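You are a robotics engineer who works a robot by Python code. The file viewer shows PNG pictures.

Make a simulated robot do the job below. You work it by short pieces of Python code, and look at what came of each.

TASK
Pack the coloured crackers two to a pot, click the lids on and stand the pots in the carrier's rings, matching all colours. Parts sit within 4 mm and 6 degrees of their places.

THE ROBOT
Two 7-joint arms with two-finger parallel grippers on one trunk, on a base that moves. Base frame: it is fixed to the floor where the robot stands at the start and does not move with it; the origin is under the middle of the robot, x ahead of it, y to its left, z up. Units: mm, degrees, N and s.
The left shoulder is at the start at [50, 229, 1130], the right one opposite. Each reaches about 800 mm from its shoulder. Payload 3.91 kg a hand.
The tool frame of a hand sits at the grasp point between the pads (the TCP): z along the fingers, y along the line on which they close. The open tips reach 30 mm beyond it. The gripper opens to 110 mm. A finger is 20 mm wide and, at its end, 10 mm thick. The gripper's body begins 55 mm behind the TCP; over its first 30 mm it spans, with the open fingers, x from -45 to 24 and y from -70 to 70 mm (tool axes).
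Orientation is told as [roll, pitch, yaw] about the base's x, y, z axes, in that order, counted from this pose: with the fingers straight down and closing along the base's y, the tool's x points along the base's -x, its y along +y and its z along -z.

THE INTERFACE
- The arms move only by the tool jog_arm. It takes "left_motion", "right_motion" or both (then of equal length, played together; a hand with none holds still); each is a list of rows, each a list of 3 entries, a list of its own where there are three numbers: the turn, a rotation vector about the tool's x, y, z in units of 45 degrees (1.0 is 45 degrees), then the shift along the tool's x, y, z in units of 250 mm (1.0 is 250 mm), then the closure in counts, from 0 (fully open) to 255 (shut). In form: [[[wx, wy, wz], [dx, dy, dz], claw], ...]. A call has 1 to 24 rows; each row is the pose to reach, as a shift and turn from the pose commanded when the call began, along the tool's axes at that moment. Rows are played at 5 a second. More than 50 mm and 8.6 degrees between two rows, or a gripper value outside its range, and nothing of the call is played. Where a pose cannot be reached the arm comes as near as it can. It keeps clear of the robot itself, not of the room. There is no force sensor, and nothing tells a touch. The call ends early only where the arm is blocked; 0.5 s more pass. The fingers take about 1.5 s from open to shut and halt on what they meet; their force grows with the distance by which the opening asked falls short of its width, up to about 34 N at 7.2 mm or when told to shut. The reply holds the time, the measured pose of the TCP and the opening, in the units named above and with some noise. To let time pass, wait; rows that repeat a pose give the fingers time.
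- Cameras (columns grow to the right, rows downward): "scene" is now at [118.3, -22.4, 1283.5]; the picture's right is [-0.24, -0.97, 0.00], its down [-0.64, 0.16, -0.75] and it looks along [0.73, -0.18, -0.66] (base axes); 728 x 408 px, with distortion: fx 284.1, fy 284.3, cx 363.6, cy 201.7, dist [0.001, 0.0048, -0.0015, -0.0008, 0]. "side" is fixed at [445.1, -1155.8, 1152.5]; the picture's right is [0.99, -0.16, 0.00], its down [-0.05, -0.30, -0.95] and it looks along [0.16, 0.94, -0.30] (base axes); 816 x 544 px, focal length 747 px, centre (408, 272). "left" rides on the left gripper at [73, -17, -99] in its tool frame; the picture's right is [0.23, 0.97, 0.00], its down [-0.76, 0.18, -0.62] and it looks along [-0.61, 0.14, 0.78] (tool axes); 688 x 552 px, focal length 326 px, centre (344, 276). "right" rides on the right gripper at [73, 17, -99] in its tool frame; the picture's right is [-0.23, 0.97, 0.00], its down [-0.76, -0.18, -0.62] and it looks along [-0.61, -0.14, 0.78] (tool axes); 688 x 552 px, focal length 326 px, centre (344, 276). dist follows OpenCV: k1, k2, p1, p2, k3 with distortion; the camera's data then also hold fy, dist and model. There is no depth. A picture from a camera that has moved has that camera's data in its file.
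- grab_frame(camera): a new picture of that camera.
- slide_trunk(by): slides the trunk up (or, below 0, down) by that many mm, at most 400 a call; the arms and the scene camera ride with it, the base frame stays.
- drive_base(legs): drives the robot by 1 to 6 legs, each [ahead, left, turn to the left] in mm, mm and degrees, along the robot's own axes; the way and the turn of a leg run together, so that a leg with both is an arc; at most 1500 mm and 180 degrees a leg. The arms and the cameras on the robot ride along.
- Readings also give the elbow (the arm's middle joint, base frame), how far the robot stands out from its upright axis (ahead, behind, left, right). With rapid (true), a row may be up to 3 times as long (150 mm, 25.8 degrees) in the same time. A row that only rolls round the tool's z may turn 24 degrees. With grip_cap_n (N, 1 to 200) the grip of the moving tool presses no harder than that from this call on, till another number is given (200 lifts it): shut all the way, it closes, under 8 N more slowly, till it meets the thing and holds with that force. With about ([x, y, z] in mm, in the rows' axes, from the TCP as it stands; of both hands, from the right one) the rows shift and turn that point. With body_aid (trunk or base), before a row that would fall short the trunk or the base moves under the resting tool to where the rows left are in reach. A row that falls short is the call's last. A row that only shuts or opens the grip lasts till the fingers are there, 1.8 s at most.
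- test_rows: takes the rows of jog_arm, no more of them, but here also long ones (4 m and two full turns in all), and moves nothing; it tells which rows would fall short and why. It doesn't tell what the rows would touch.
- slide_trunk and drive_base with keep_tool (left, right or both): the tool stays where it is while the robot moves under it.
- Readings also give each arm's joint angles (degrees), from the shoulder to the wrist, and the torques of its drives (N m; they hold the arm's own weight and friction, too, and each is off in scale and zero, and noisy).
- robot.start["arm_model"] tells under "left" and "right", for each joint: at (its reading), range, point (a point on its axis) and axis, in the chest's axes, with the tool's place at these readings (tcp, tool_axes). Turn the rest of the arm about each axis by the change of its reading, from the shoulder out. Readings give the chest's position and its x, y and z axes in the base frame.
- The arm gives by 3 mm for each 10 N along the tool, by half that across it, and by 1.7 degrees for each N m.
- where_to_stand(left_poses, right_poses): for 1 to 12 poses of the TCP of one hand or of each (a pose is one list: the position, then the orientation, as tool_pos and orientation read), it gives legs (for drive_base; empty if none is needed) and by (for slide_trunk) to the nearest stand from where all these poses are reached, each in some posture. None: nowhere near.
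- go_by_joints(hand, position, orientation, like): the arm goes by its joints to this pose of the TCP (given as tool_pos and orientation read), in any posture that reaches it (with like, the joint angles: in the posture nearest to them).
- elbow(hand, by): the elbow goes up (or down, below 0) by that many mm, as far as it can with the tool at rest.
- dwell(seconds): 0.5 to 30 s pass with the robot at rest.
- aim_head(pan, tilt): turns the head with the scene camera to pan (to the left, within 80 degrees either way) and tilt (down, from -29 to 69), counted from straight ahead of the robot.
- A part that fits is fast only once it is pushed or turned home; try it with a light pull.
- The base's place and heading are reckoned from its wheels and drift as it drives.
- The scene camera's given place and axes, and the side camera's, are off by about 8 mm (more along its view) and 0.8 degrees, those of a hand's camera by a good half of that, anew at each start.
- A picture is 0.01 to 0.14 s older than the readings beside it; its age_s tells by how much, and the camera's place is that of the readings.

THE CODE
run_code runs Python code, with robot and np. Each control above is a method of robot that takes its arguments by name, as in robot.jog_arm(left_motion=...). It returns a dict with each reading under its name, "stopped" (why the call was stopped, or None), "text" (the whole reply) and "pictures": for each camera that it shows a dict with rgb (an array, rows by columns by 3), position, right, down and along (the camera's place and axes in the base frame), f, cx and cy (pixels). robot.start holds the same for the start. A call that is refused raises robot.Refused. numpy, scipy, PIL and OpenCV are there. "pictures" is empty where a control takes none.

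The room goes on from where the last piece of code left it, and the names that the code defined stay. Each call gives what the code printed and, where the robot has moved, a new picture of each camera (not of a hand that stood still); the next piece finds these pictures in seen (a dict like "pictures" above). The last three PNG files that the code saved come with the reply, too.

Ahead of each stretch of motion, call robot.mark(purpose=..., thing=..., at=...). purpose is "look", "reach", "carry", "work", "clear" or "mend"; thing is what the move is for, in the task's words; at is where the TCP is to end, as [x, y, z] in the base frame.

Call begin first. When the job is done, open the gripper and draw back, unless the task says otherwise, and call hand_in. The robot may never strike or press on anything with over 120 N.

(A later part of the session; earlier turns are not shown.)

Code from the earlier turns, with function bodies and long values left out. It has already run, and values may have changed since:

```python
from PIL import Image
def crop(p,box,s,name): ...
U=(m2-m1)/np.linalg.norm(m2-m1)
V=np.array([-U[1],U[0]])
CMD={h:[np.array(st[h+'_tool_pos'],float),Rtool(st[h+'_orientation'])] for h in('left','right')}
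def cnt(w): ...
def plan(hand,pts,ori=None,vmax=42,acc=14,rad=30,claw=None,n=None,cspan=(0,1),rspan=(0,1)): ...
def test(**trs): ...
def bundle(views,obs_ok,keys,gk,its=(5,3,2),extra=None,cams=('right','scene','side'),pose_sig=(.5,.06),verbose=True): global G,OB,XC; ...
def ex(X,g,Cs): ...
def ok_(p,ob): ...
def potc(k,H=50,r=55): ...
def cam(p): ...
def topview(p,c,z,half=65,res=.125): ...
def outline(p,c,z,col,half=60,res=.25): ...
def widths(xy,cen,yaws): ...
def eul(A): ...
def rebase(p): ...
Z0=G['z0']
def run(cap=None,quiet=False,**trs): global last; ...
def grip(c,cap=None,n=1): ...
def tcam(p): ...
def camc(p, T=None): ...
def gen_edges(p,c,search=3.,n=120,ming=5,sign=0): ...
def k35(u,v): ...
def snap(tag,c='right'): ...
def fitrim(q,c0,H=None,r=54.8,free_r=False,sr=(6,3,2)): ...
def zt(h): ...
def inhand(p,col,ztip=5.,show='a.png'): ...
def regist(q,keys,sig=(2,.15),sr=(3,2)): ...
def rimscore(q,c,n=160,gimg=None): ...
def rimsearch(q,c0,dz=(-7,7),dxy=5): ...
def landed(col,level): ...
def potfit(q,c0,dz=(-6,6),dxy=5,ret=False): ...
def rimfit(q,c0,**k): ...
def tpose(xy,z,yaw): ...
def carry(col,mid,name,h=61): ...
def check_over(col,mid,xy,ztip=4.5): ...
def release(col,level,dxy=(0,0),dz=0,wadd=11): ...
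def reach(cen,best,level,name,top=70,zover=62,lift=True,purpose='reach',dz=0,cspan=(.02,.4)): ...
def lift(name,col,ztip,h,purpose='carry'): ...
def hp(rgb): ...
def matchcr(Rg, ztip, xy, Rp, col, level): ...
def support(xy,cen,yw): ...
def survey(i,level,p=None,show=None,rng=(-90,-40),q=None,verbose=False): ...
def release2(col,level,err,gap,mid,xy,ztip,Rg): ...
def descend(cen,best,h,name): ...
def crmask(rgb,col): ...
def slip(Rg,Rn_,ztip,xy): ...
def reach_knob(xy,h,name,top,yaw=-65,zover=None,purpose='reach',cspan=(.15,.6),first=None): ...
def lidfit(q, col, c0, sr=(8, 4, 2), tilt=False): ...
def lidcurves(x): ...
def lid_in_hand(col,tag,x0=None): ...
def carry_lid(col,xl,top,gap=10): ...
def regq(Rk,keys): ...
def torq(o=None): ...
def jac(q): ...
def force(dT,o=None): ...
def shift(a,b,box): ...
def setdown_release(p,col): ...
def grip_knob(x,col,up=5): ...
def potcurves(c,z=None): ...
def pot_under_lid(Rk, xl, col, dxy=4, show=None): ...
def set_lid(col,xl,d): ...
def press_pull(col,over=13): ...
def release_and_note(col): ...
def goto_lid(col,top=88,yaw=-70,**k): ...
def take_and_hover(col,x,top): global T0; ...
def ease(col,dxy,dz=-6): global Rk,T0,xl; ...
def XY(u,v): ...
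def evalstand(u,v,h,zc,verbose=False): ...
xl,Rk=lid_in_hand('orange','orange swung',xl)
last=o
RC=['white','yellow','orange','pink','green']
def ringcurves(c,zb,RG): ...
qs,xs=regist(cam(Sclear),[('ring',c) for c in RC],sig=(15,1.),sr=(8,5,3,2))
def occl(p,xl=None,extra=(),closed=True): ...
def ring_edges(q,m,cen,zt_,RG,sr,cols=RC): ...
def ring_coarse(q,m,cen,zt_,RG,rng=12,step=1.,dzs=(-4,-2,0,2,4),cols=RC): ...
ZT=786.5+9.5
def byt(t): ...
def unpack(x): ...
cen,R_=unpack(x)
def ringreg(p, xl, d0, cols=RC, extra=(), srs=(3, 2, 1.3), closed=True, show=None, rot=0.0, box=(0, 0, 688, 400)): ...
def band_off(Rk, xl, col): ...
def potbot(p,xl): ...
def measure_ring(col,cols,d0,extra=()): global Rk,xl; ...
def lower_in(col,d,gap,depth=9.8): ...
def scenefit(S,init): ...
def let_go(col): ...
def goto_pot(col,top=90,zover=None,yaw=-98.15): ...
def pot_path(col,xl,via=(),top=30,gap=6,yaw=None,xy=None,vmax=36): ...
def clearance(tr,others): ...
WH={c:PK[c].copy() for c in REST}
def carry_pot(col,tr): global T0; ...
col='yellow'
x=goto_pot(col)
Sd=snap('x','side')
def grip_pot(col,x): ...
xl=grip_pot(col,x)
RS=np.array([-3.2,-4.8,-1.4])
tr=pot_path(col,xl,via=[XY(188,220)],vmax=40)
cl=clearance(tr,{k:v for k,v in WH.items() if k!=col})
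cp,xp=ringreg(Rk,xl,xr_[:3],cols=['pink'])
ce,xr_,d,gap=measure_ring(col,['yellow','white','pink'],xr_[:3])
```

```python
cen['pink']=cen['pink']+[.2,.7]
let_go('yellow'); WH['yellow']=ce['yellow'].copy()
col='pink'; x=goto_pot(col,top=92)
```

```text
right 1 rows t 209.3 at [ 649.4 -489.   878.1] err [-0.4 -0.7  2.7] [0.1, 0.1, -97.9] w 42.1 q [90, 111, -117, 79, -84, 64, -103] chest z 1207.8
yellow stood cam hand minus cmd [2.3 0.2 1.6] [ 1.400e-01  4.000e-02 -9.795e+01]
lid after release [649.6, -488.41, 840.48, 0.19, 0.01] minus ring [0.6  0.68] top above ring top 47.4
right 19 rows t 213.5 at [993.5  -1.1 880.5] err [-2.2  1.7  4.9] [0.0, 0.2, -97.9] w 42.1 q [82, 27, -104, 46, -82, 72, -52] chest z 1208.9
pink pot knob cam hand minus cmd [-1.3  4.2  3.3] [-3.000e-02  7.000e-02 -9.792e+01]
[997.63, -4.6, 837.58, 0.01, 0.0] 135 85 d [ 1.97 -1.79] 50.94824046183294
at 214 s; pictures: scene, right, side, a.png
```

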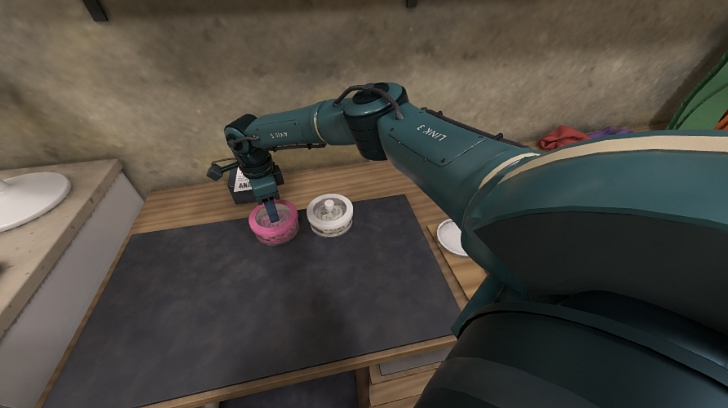

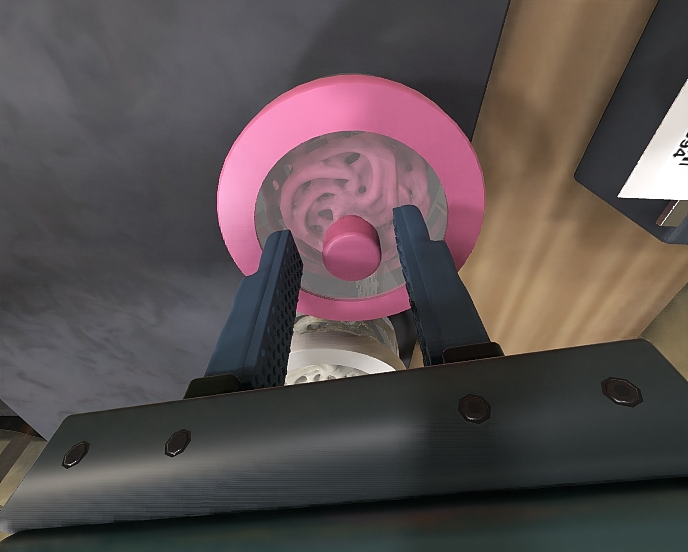

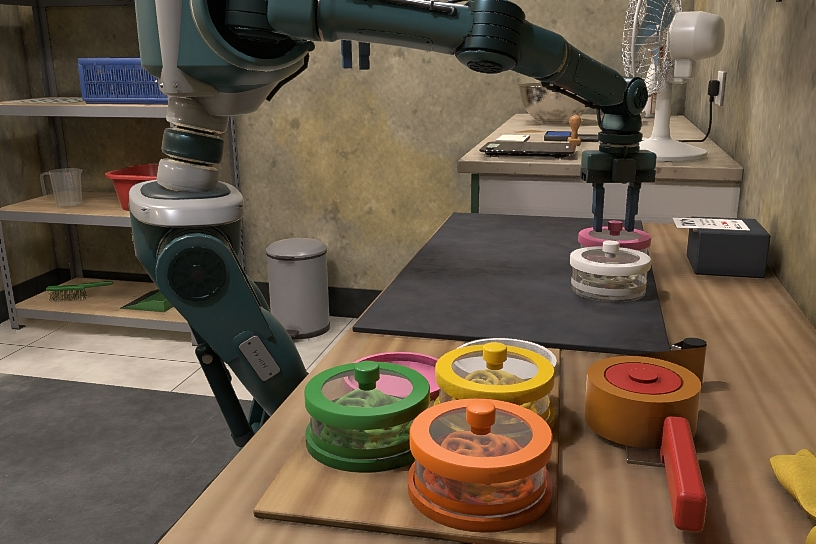

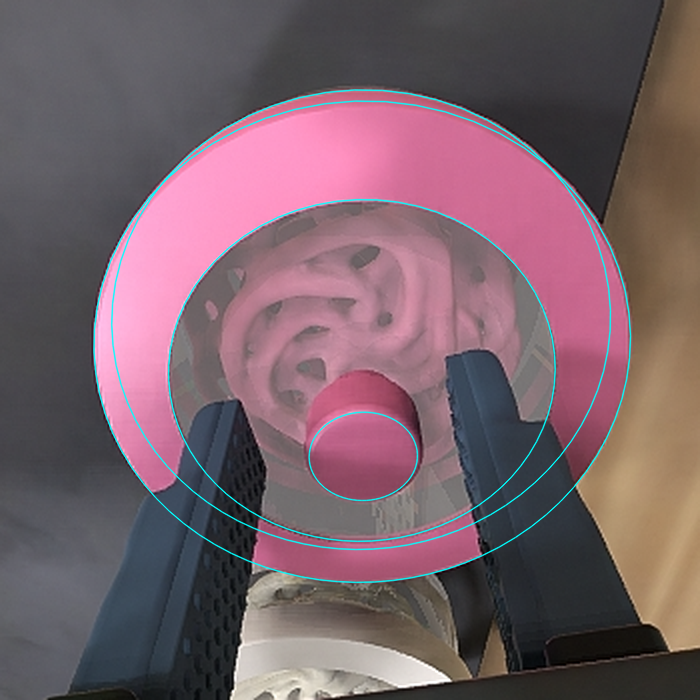

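```python
x[2]=Z0+51.5
xl=grip_pot(col,x)
RS=np.array([-3.0,-4.7,-1.4])
tr=pot_path(col,xl,via=[XY(200,365)],vmax=42); cl=clearance(tr,{k:v for k,v in WH.items() if k!=col}); print(cl)
assert min(cl.values())>11 and cl['white']>15 and test(right=tr)['text'].startswith('every')
carry_pot(col,tr)
ce,xr_,d,gap=measure_ring(col,['pink','white'],RS)
```

```text
right 2 rows t 214.4 at [993.7  -3.7 878.3] err [-3.3  0.4  4.7] [0.1, 0.2, -98.0] w 22.1 q [81, 27, -104, 46, -82, 71, -52] chest z 1208.8
lid gripped cam hand minus cmd [-1.1  1.6  2.3] [  0.1    0.   -98.04]
lid in hand [  0.14   1.34 -34.98   0.93  -0.18] 134 109
21 every row is in reach
{'green': np.float64(12.0), 'yellow': np.float64(12.5), 'white': np.float64(23.6), 'orange': np.float64(108.0)}
right 21 rows t 219.0 at [ 567.9 -391.   893.3] err [ 0.2 -2.1  2.7] [0.0, 0.2, -98.0] w 22.1 q [89, 132, -115, 112, -99, 66, -88] chest z 1212.9
pink over ring cam hand minus cmd [ 2.6 -0.4 -0.2] [ 2.000e-02 -2.000e-02 -9.802e+01]
lid in hand [  0.09   1.18 -35.37   0.32   0.13] 122 92
rings shift [-3.42 -4.76 -1.53 -0.04] 163 inliers 163 {'pink': 49, 'white': 114}
ring minus lid [-0.32  0.13] gap 5.7
at 219 s; pictures: scene, right, side, a.png, b.png
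```

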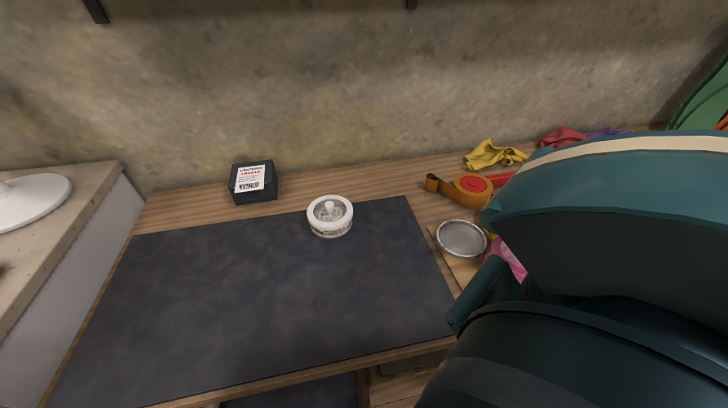

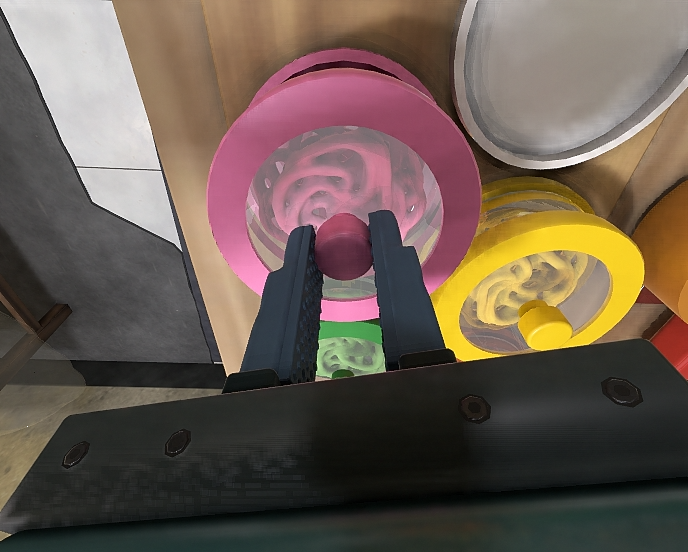

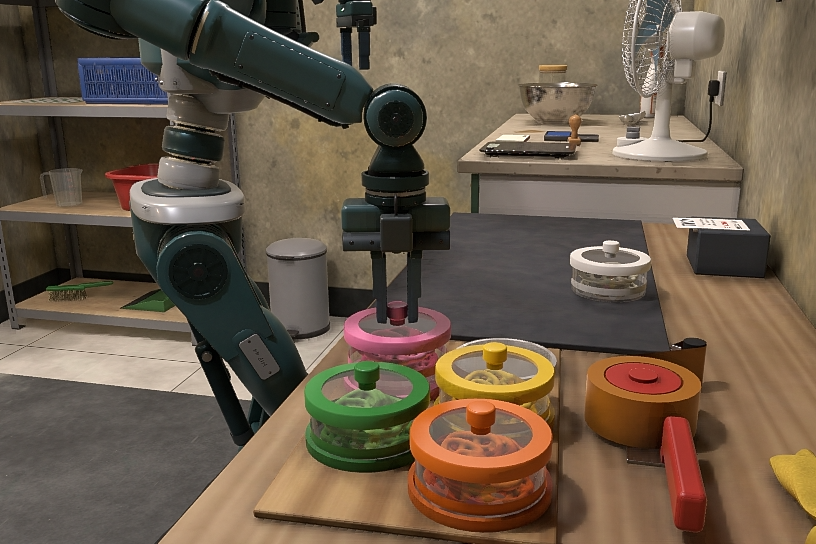

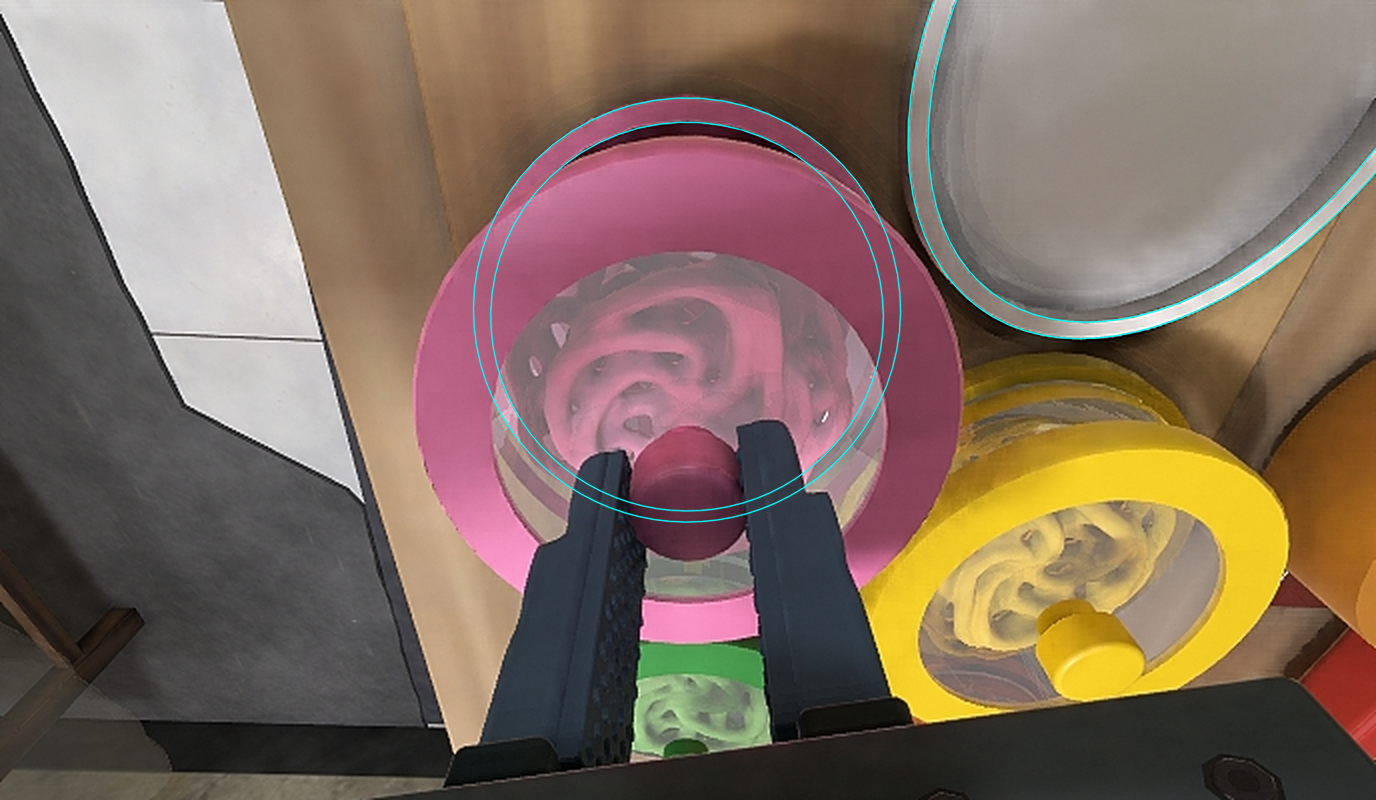

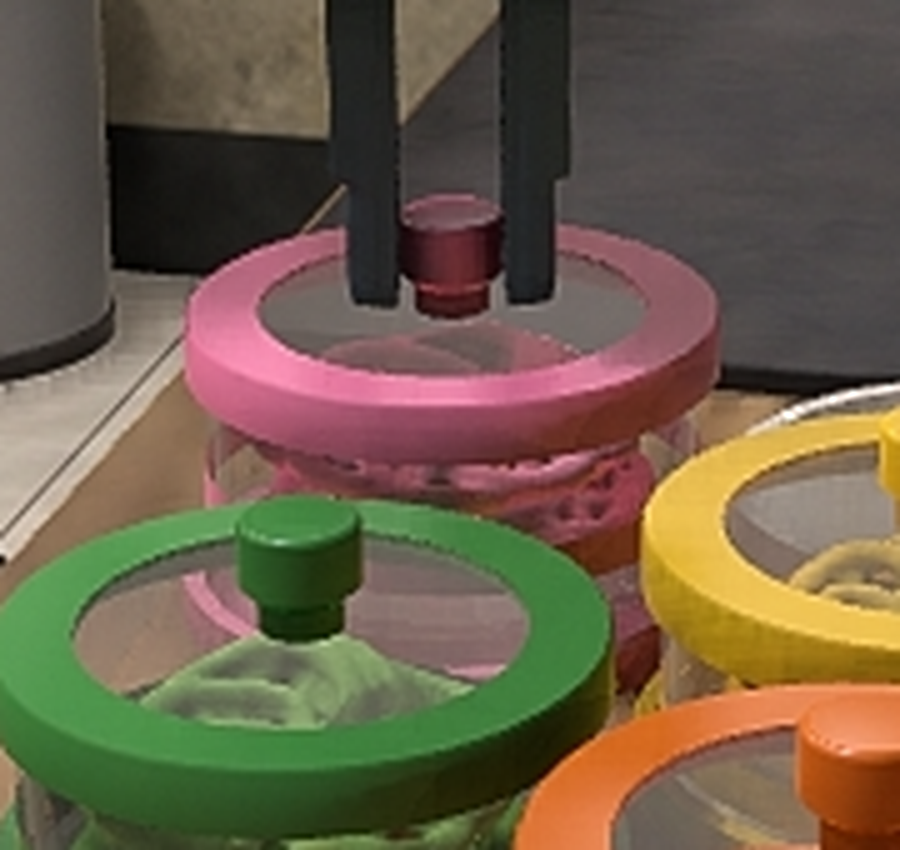

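```python
lower_in(col,np.array([-.3,-.1]),gap+.2,depth=9.6)
ce,xr_,d,gap=measure_ring(col,['pink','white'],xr_[:3])
if gap<-8 and np.linalg.norm(d)<2:
    let_go('pink'); WH['pink']=ce['pink'].copy()
    col='white'; x=goto_pot(col)
```

```text
right 4 rows t 220.1 at [ 568.1 -391.4  878. ] err [ 0.7 -2.4  2.9] [0.1, 0.2, -97.9] w 22.1 q [90, 131, -118, 111, -100, 64, -88] chest z 1209.7
give 0.2 force 0.6
pink over ring cam hand minus cmd [2.2 0.7 1.4] [-3.000e-02  4.000e-02 -9.793e+01]
lid in hand [  0.08   1.15 -35.6    0.29   0.24] 116 90
rings shift [-3.99 -4.98 -2.44 -0.07] 142 inliers 137 {'pink': 36, 'white': 106}
ring minus lid [-0.53  0.06] gap -9.1
right 1 rows t 220.6 at [ 567.9 -390.9  877.2] err [ 0.5 -1.9  2.1] [0.1, 0.2, -97.9] w 42.3 q [90, 131, -118, 111, -100, 64, -88] chest z 1209.7
pink stood cam hand minus cmd [ 2.6  0.4 -0.2] [ 9.000e-02  0.000e+00 -9.796e+01]
lid after release [567.53, -387.85, 840.58, 0.38, 0.27] minus ring [ 0.61 -0.09] top above ring top 47.0
right 15 rows t 224.0 at [ 929.6 -129.1  878.7] err [-2.   0.5  3.1] [0.1, 0.2, -97.9] w 42.3 q [85, 53, -110, 72, -85, 66, -51] chest z 1211.6
white pot knob cam hand minus cmd [-0.8  1.3  2.6] [ 0.0e+00 -5.0e-02 -9.8e+01]
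[933.63, -129.04, 839.31, 0.0, 0.0] 94 72 d [2.04 0.55] 52.68229033639659
at 224 s; pictures: scene, right, side, b.png, a.png
```

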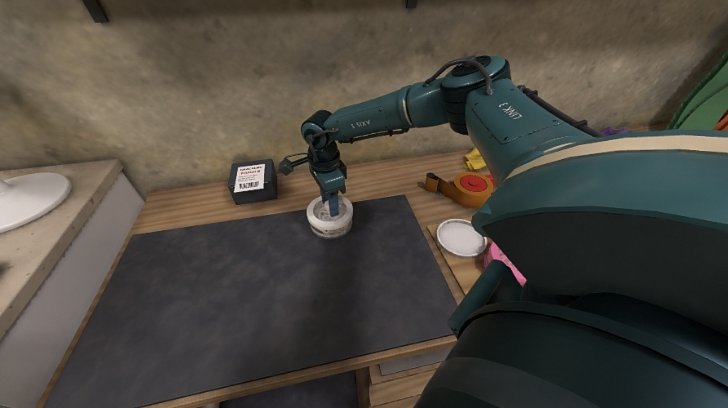

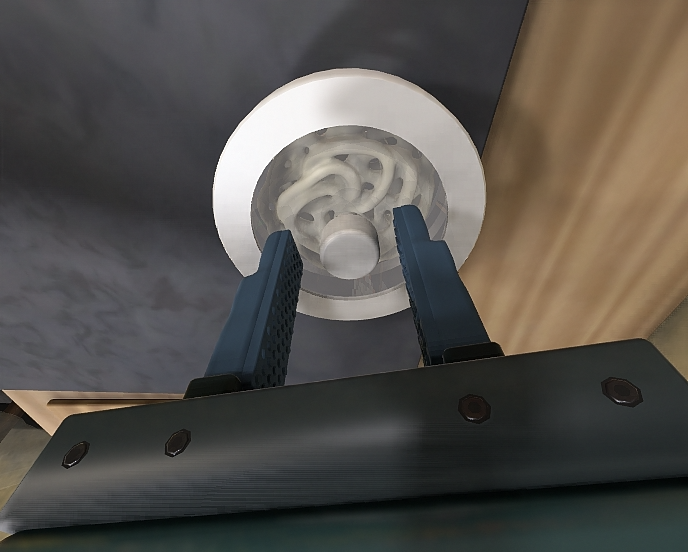

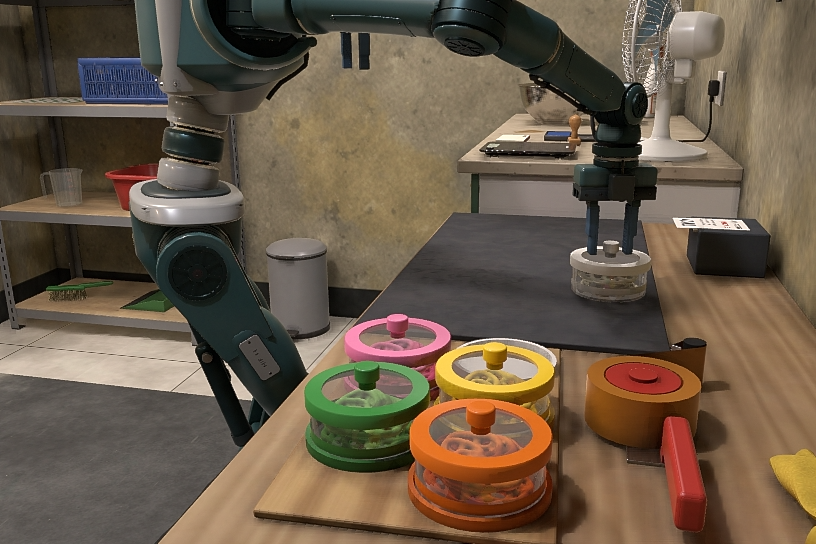

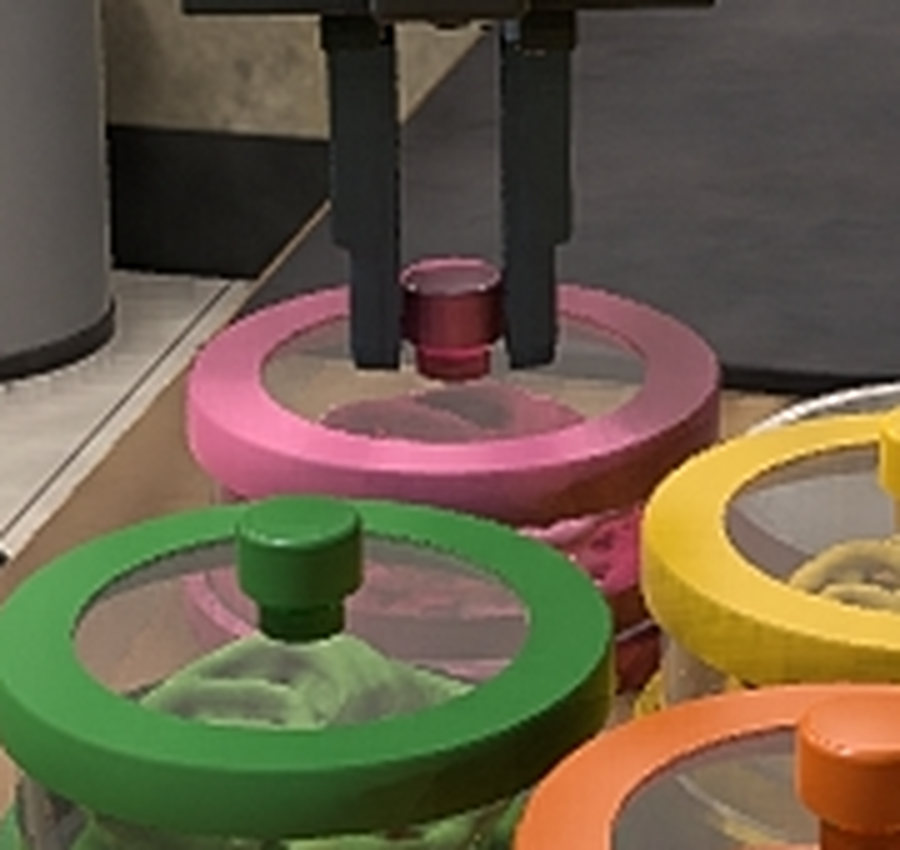

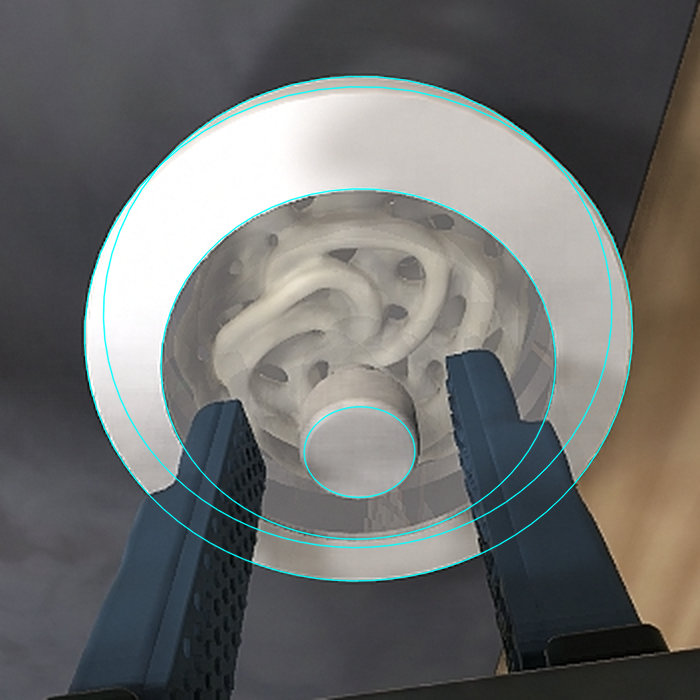

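```python
xl=grip_pot(col,x); xg=xl.copy()
RS=np.array([-3.6,-4.7,-1.6])
tr=pot_path(col,xl,vmax=36); cl=clearance(tr,{k:v for k,v in WH.items() if k!=col}); print(cl)
assert min(cl.values())>11 and test(right=tr)['text'].startswith('every')
carry_pot(col,tr)
ce,xr_,d,gap=measure_ring(col,['white'],RS)
```

```text
right 2 rows t 224.9 at [ 930.9 -129.7  877.8] err [-2.1 -0.5  3.5] [0.1, 0.2, -97.9] w 22.1 q [85, 52, -110, 72, -85, 66, -52] chest z 1211.6
lid gripped cam hand minus cmd [0.2 1.8 2.1] [ 1.800e-01  7.000e-02 -9.789e+01]
lid in hand [  0.06   0.12 -34.99   0.81  -0.17] 112 92
14 every row is in reach
{'green': np.float64(108.3), 'yellow': np.float64(14.2), 'pink': np.float64(14.2), 'orange': np.float64(143.9)}
right 14 rows t 228.1 at [ 697.2 -367.4  893.4] err [ 1.1 -0.3  3. ] [0.0, 0.1, -97.9] w 22.1 q [91, 109, -114, 101, -95, 68, -77] chest z 1209.2
white over ring cam hand minus cmd [3.  1.  2.2] [ 0.000e+00 -9.000e-02 -9.804e+01]
lid in hand [ -0.1    0.1  -35.3    0.33  -0.07] 67 46
rings shift [-3.77 -6.16 -2.   -0.  ] 36 inliers 34 {'white': 36}
ring minus lid [-0.01 -1.44] gap 6.1
at 228 s; pictures: scene, right, side, a.png, b.png
```

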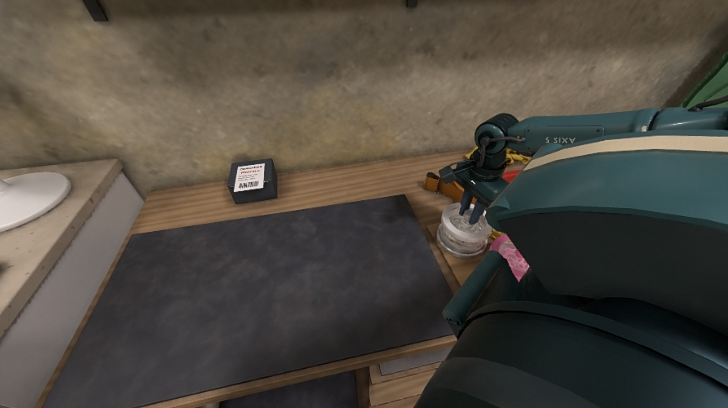

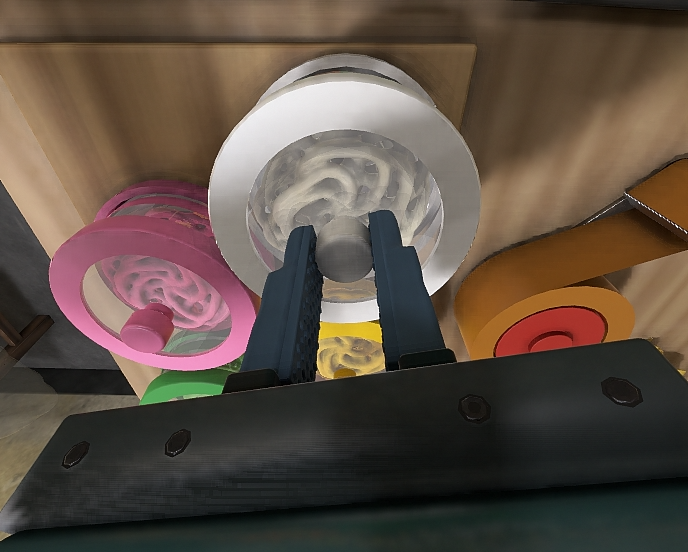

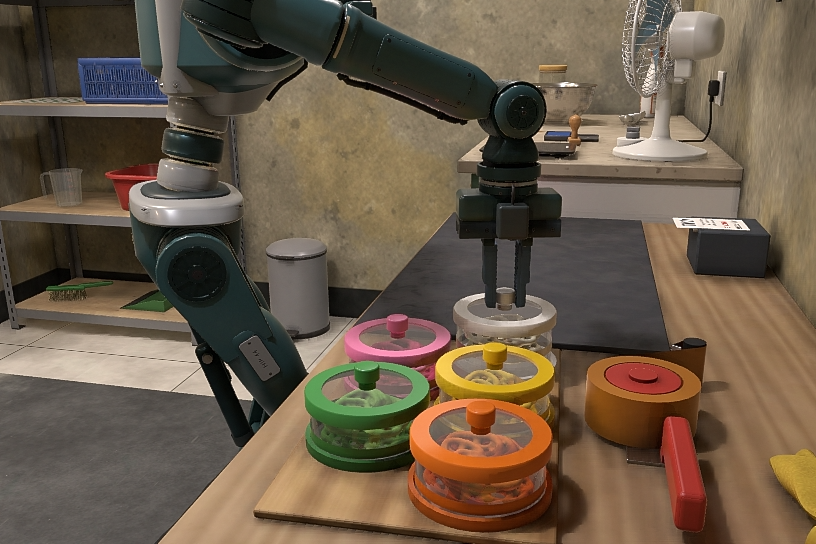

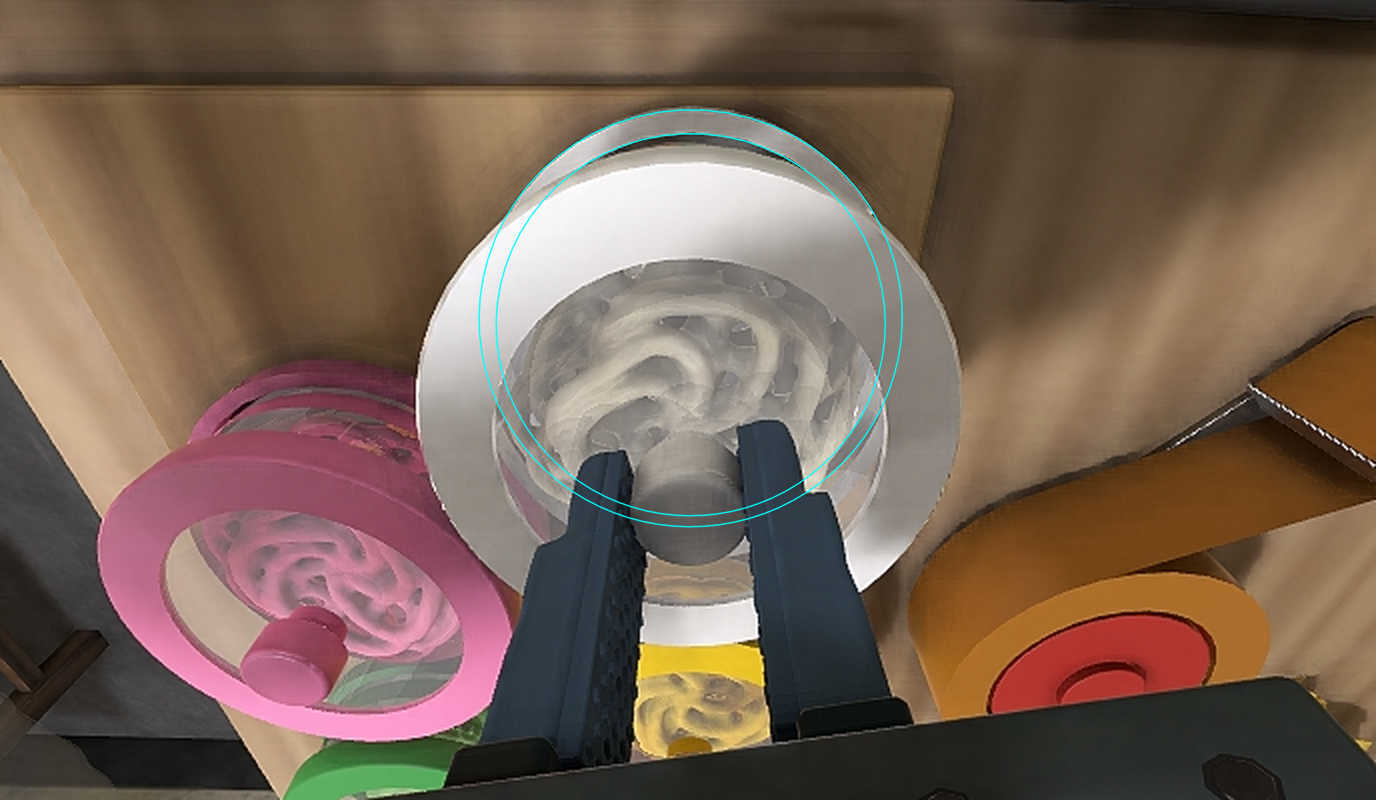

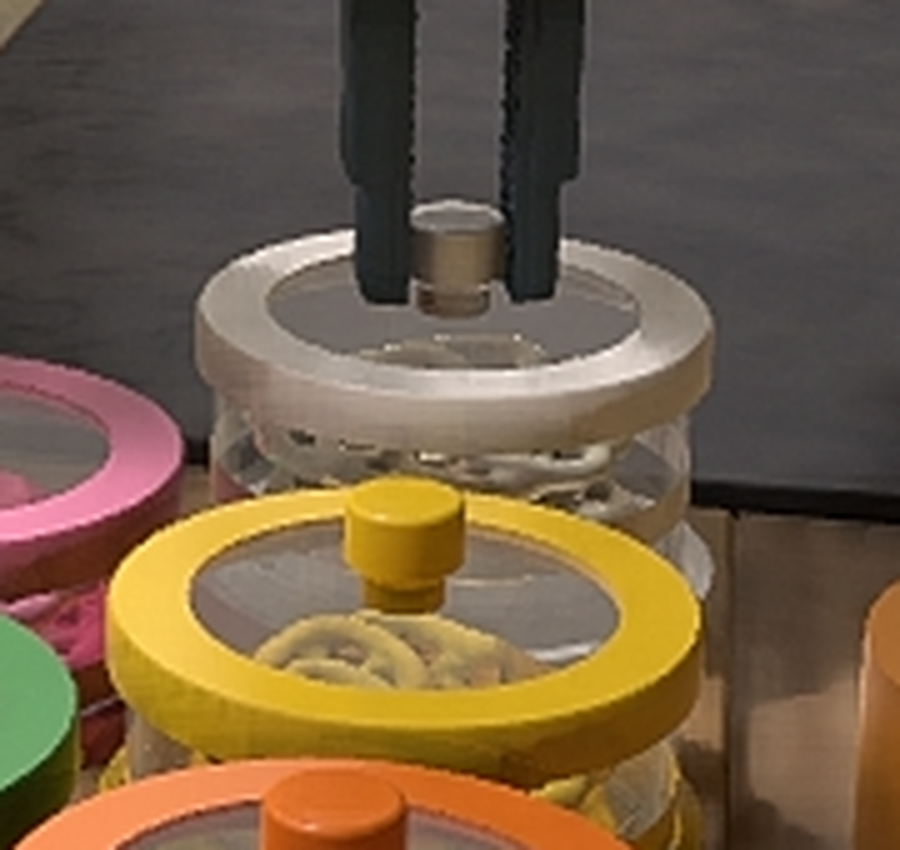

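```python
lower_in(col,np.array([0,-1.2]),gap+.2,depth=9.6)
ce,xr_,d,gap=measure_ring(col,['white'],xr_[:3])
xp_,n,ni=lidfit(camc(Rk),'pink',np.r_[WH['pink'],840.5]); print('pink lid top',xp_[:3].round(2),n,ni,'white lid top',(Rk['cmd']+xl[:3]).round(2))
Sc=snap('x','scene'); crop(Sc,(410,170,550,290),7,'c.png')
```

```text
right 5 rows t 229.4 at [ 697.  -369.1  876.9] err [ 0.9 -0.8  2.3] [0.1, 0.2, -97.9] w 22.1 q [90, 107, -117, 100, -95, 64, -77] chest z 1209.2
give -0.6 force 2.9
white over ring cam hand minus cmd [1.6 1.1 2.3] [ 8.00e-02  4.00e-02 -9.79e+01]
lid in hand [  0.08   0.1  -35.5    0.25   0.17] 63 49
rings shift [-3.45 -6.04 -2.71  0.  ] 37 inliers 37 {'white': 37}
ring minus lid [ 0.13 -0.13] gap -9.3
pink lid top [ 568.52 -388.64  839.16] 118 96 white lid top [ 696.17 -368.23  839.05]
at 229 s; pictures: scene, right, side, a.png, b.png, c.png
```

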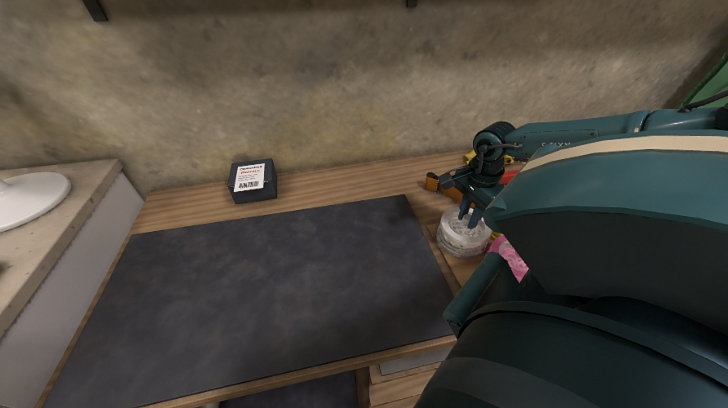

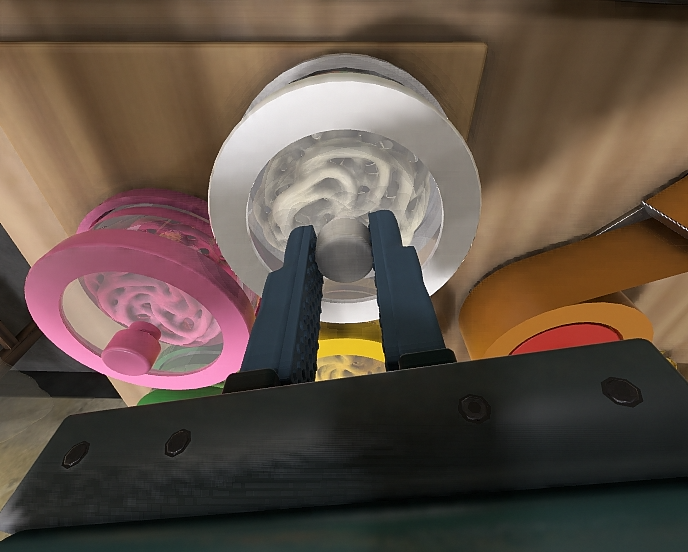

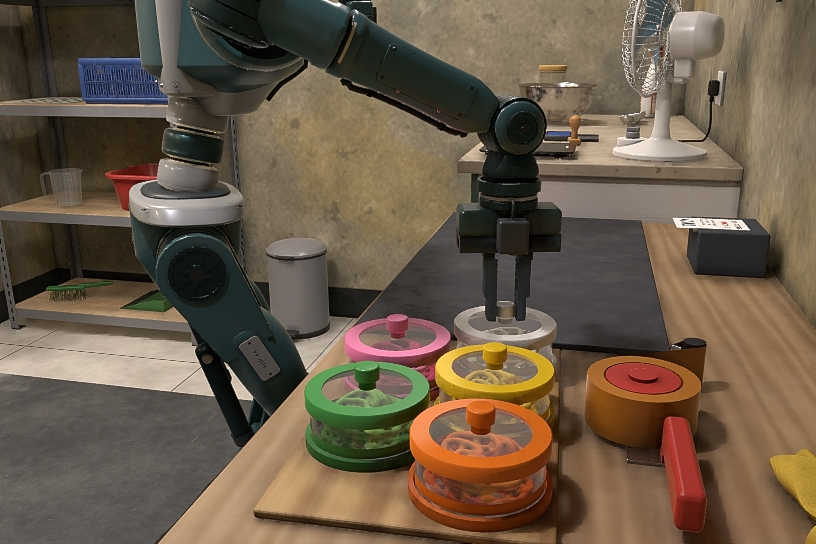

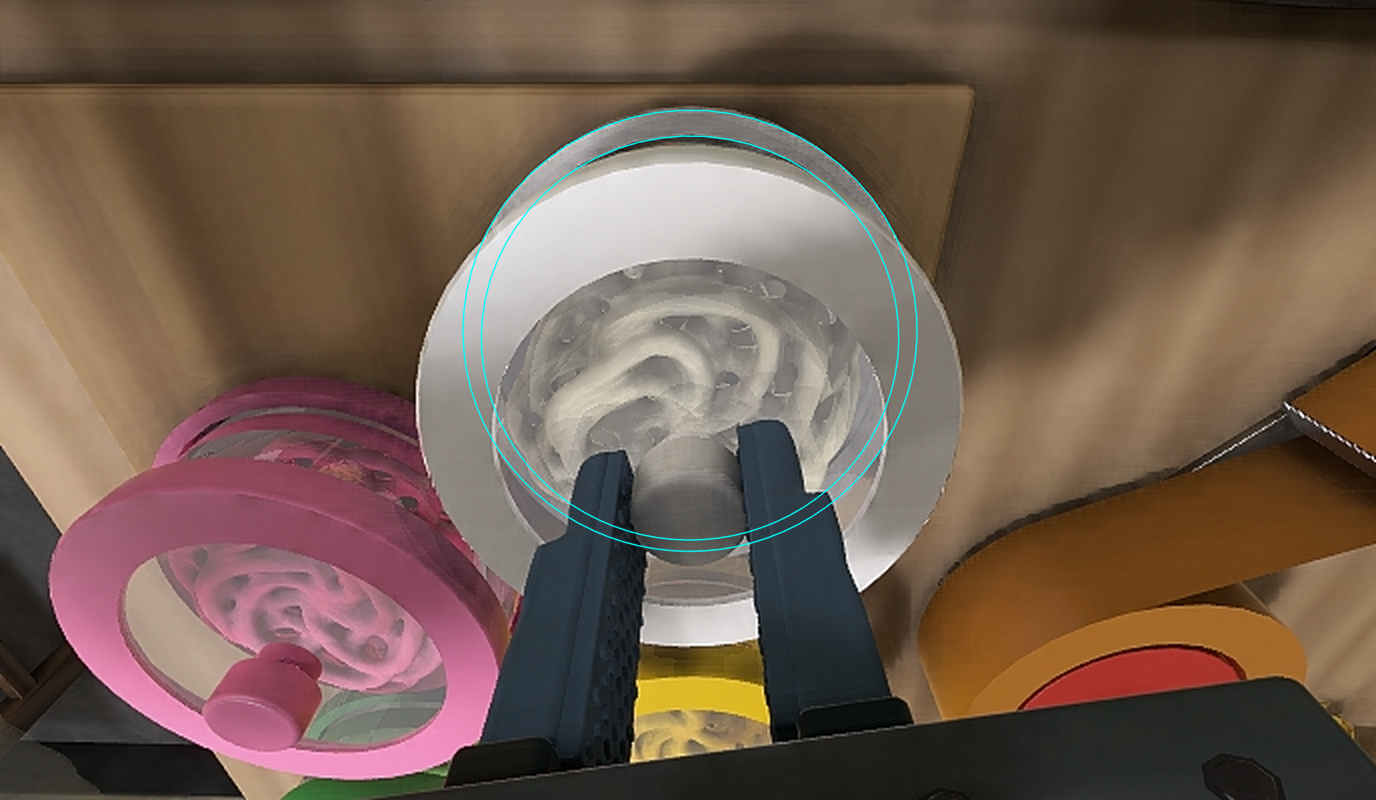

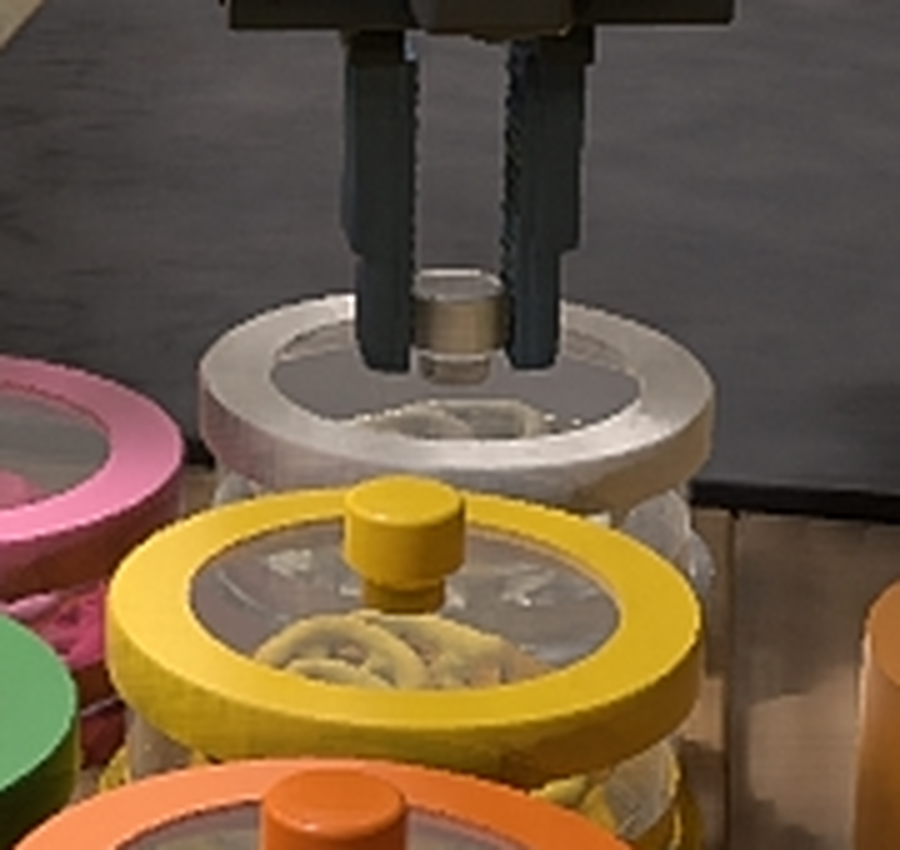

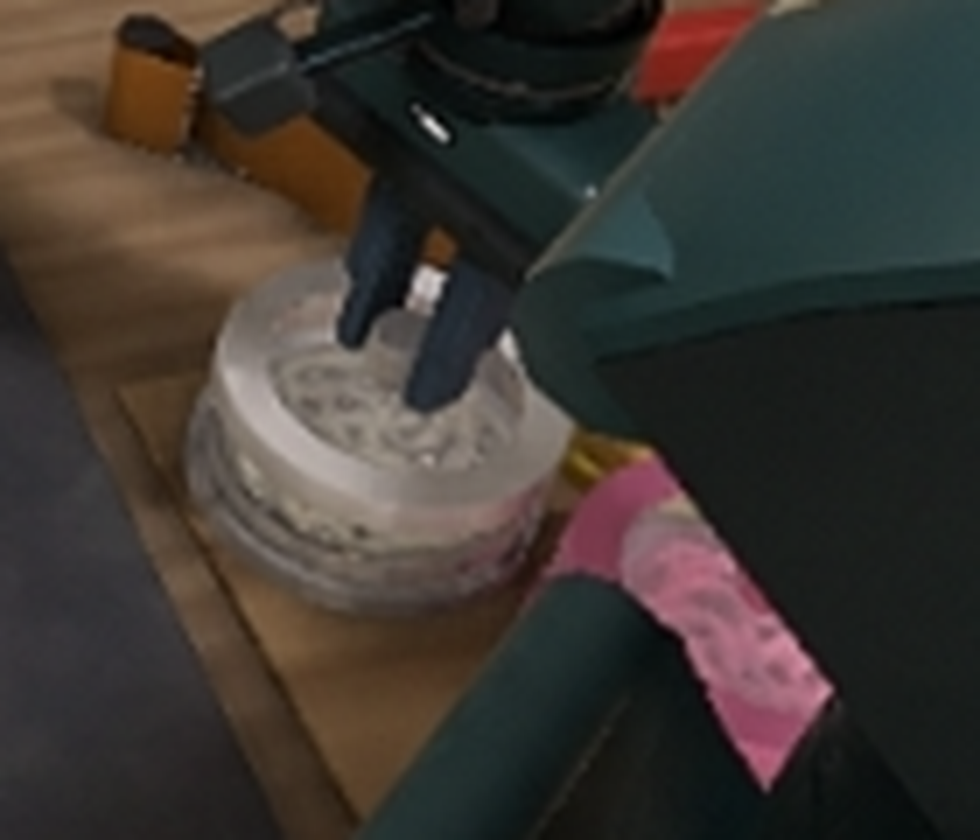

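```python
p,A=CMD['right']; end=np.r_[p[:2]+V*110-U*45,p[2]+150]
robot.mark(purpose='clear',thing='white pot',at=end.tolist())
grip(cnt(42),cap=200)
tr=plan('right',[p+[0,0,60],end],rad=30,vmax=36,acc=10,claw=0,cspan=(.15,.9)); print(test(right=tr)['text'])
run(right=tr)
Rk=snap('final'); Image.fromarray(Rk['rgb']).crop((100,60,620,420)).resize((1456,1008),Image.LANCZOS).save('a.png')
Sd=snap('x','side'); crop(Sd,(280,290,590,544),4.5,'b.png')
# heights and tilts of all five lids, from the side picture
for c in RC:
    x,n,ni=lidfit(dict(qs,rgb=Sd['rgb']) if '_f' not in qs else {**{k:v for k,v in qs.items() if not k.startswith('_')},'rgb':Sd['rgb']},c,np.r_[cen[c],ZT+46.5],sr=(4,3,2),tilt=True); print(c,(x[:2]-cen[c]).round(1),round(x[2]-ZT,1),x[3:].round(1),n,ni)
```

```text
right 1 rows t 230.2 at [ 696.3 -369.2  877.1] err [ 0.2 -0.9  2.5] [0.1, 0.1, -97.9] w 42.2 q [90, 107, -117, 100, -95, 64, -77] chest z 1209.2
every row is in reach
right 9 rows t 232.4 at [ 696.2 -249.6 1027.1] err [-2.2 -0.1  2.5] [0.1, 0.3, -98.0] w 109.7 q [97, 108, -94, 125, -90, 93, -54] chest z 1209.4
final cam hand minus cmd [-0.6  2.   1.1] [  0.12   0.25 -98.12]
white [-1.6 -2.6] 45.5 [0. 0.] 98 86
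yellow [-0.8 -2.1] 46.0 [-0.   0.1] 157 140
orange [-1.3 -4.2] 47.3 [-0.2  0.2] 153 136
pink [-0.3 -3.6] 46.2 [-0.   0.1] 144 139
green [-0.9 -2.8] 45.7 [ 0.  -0.1] 147 123
at 232 s; pictures: scene, right, side, a.png, b.png
```

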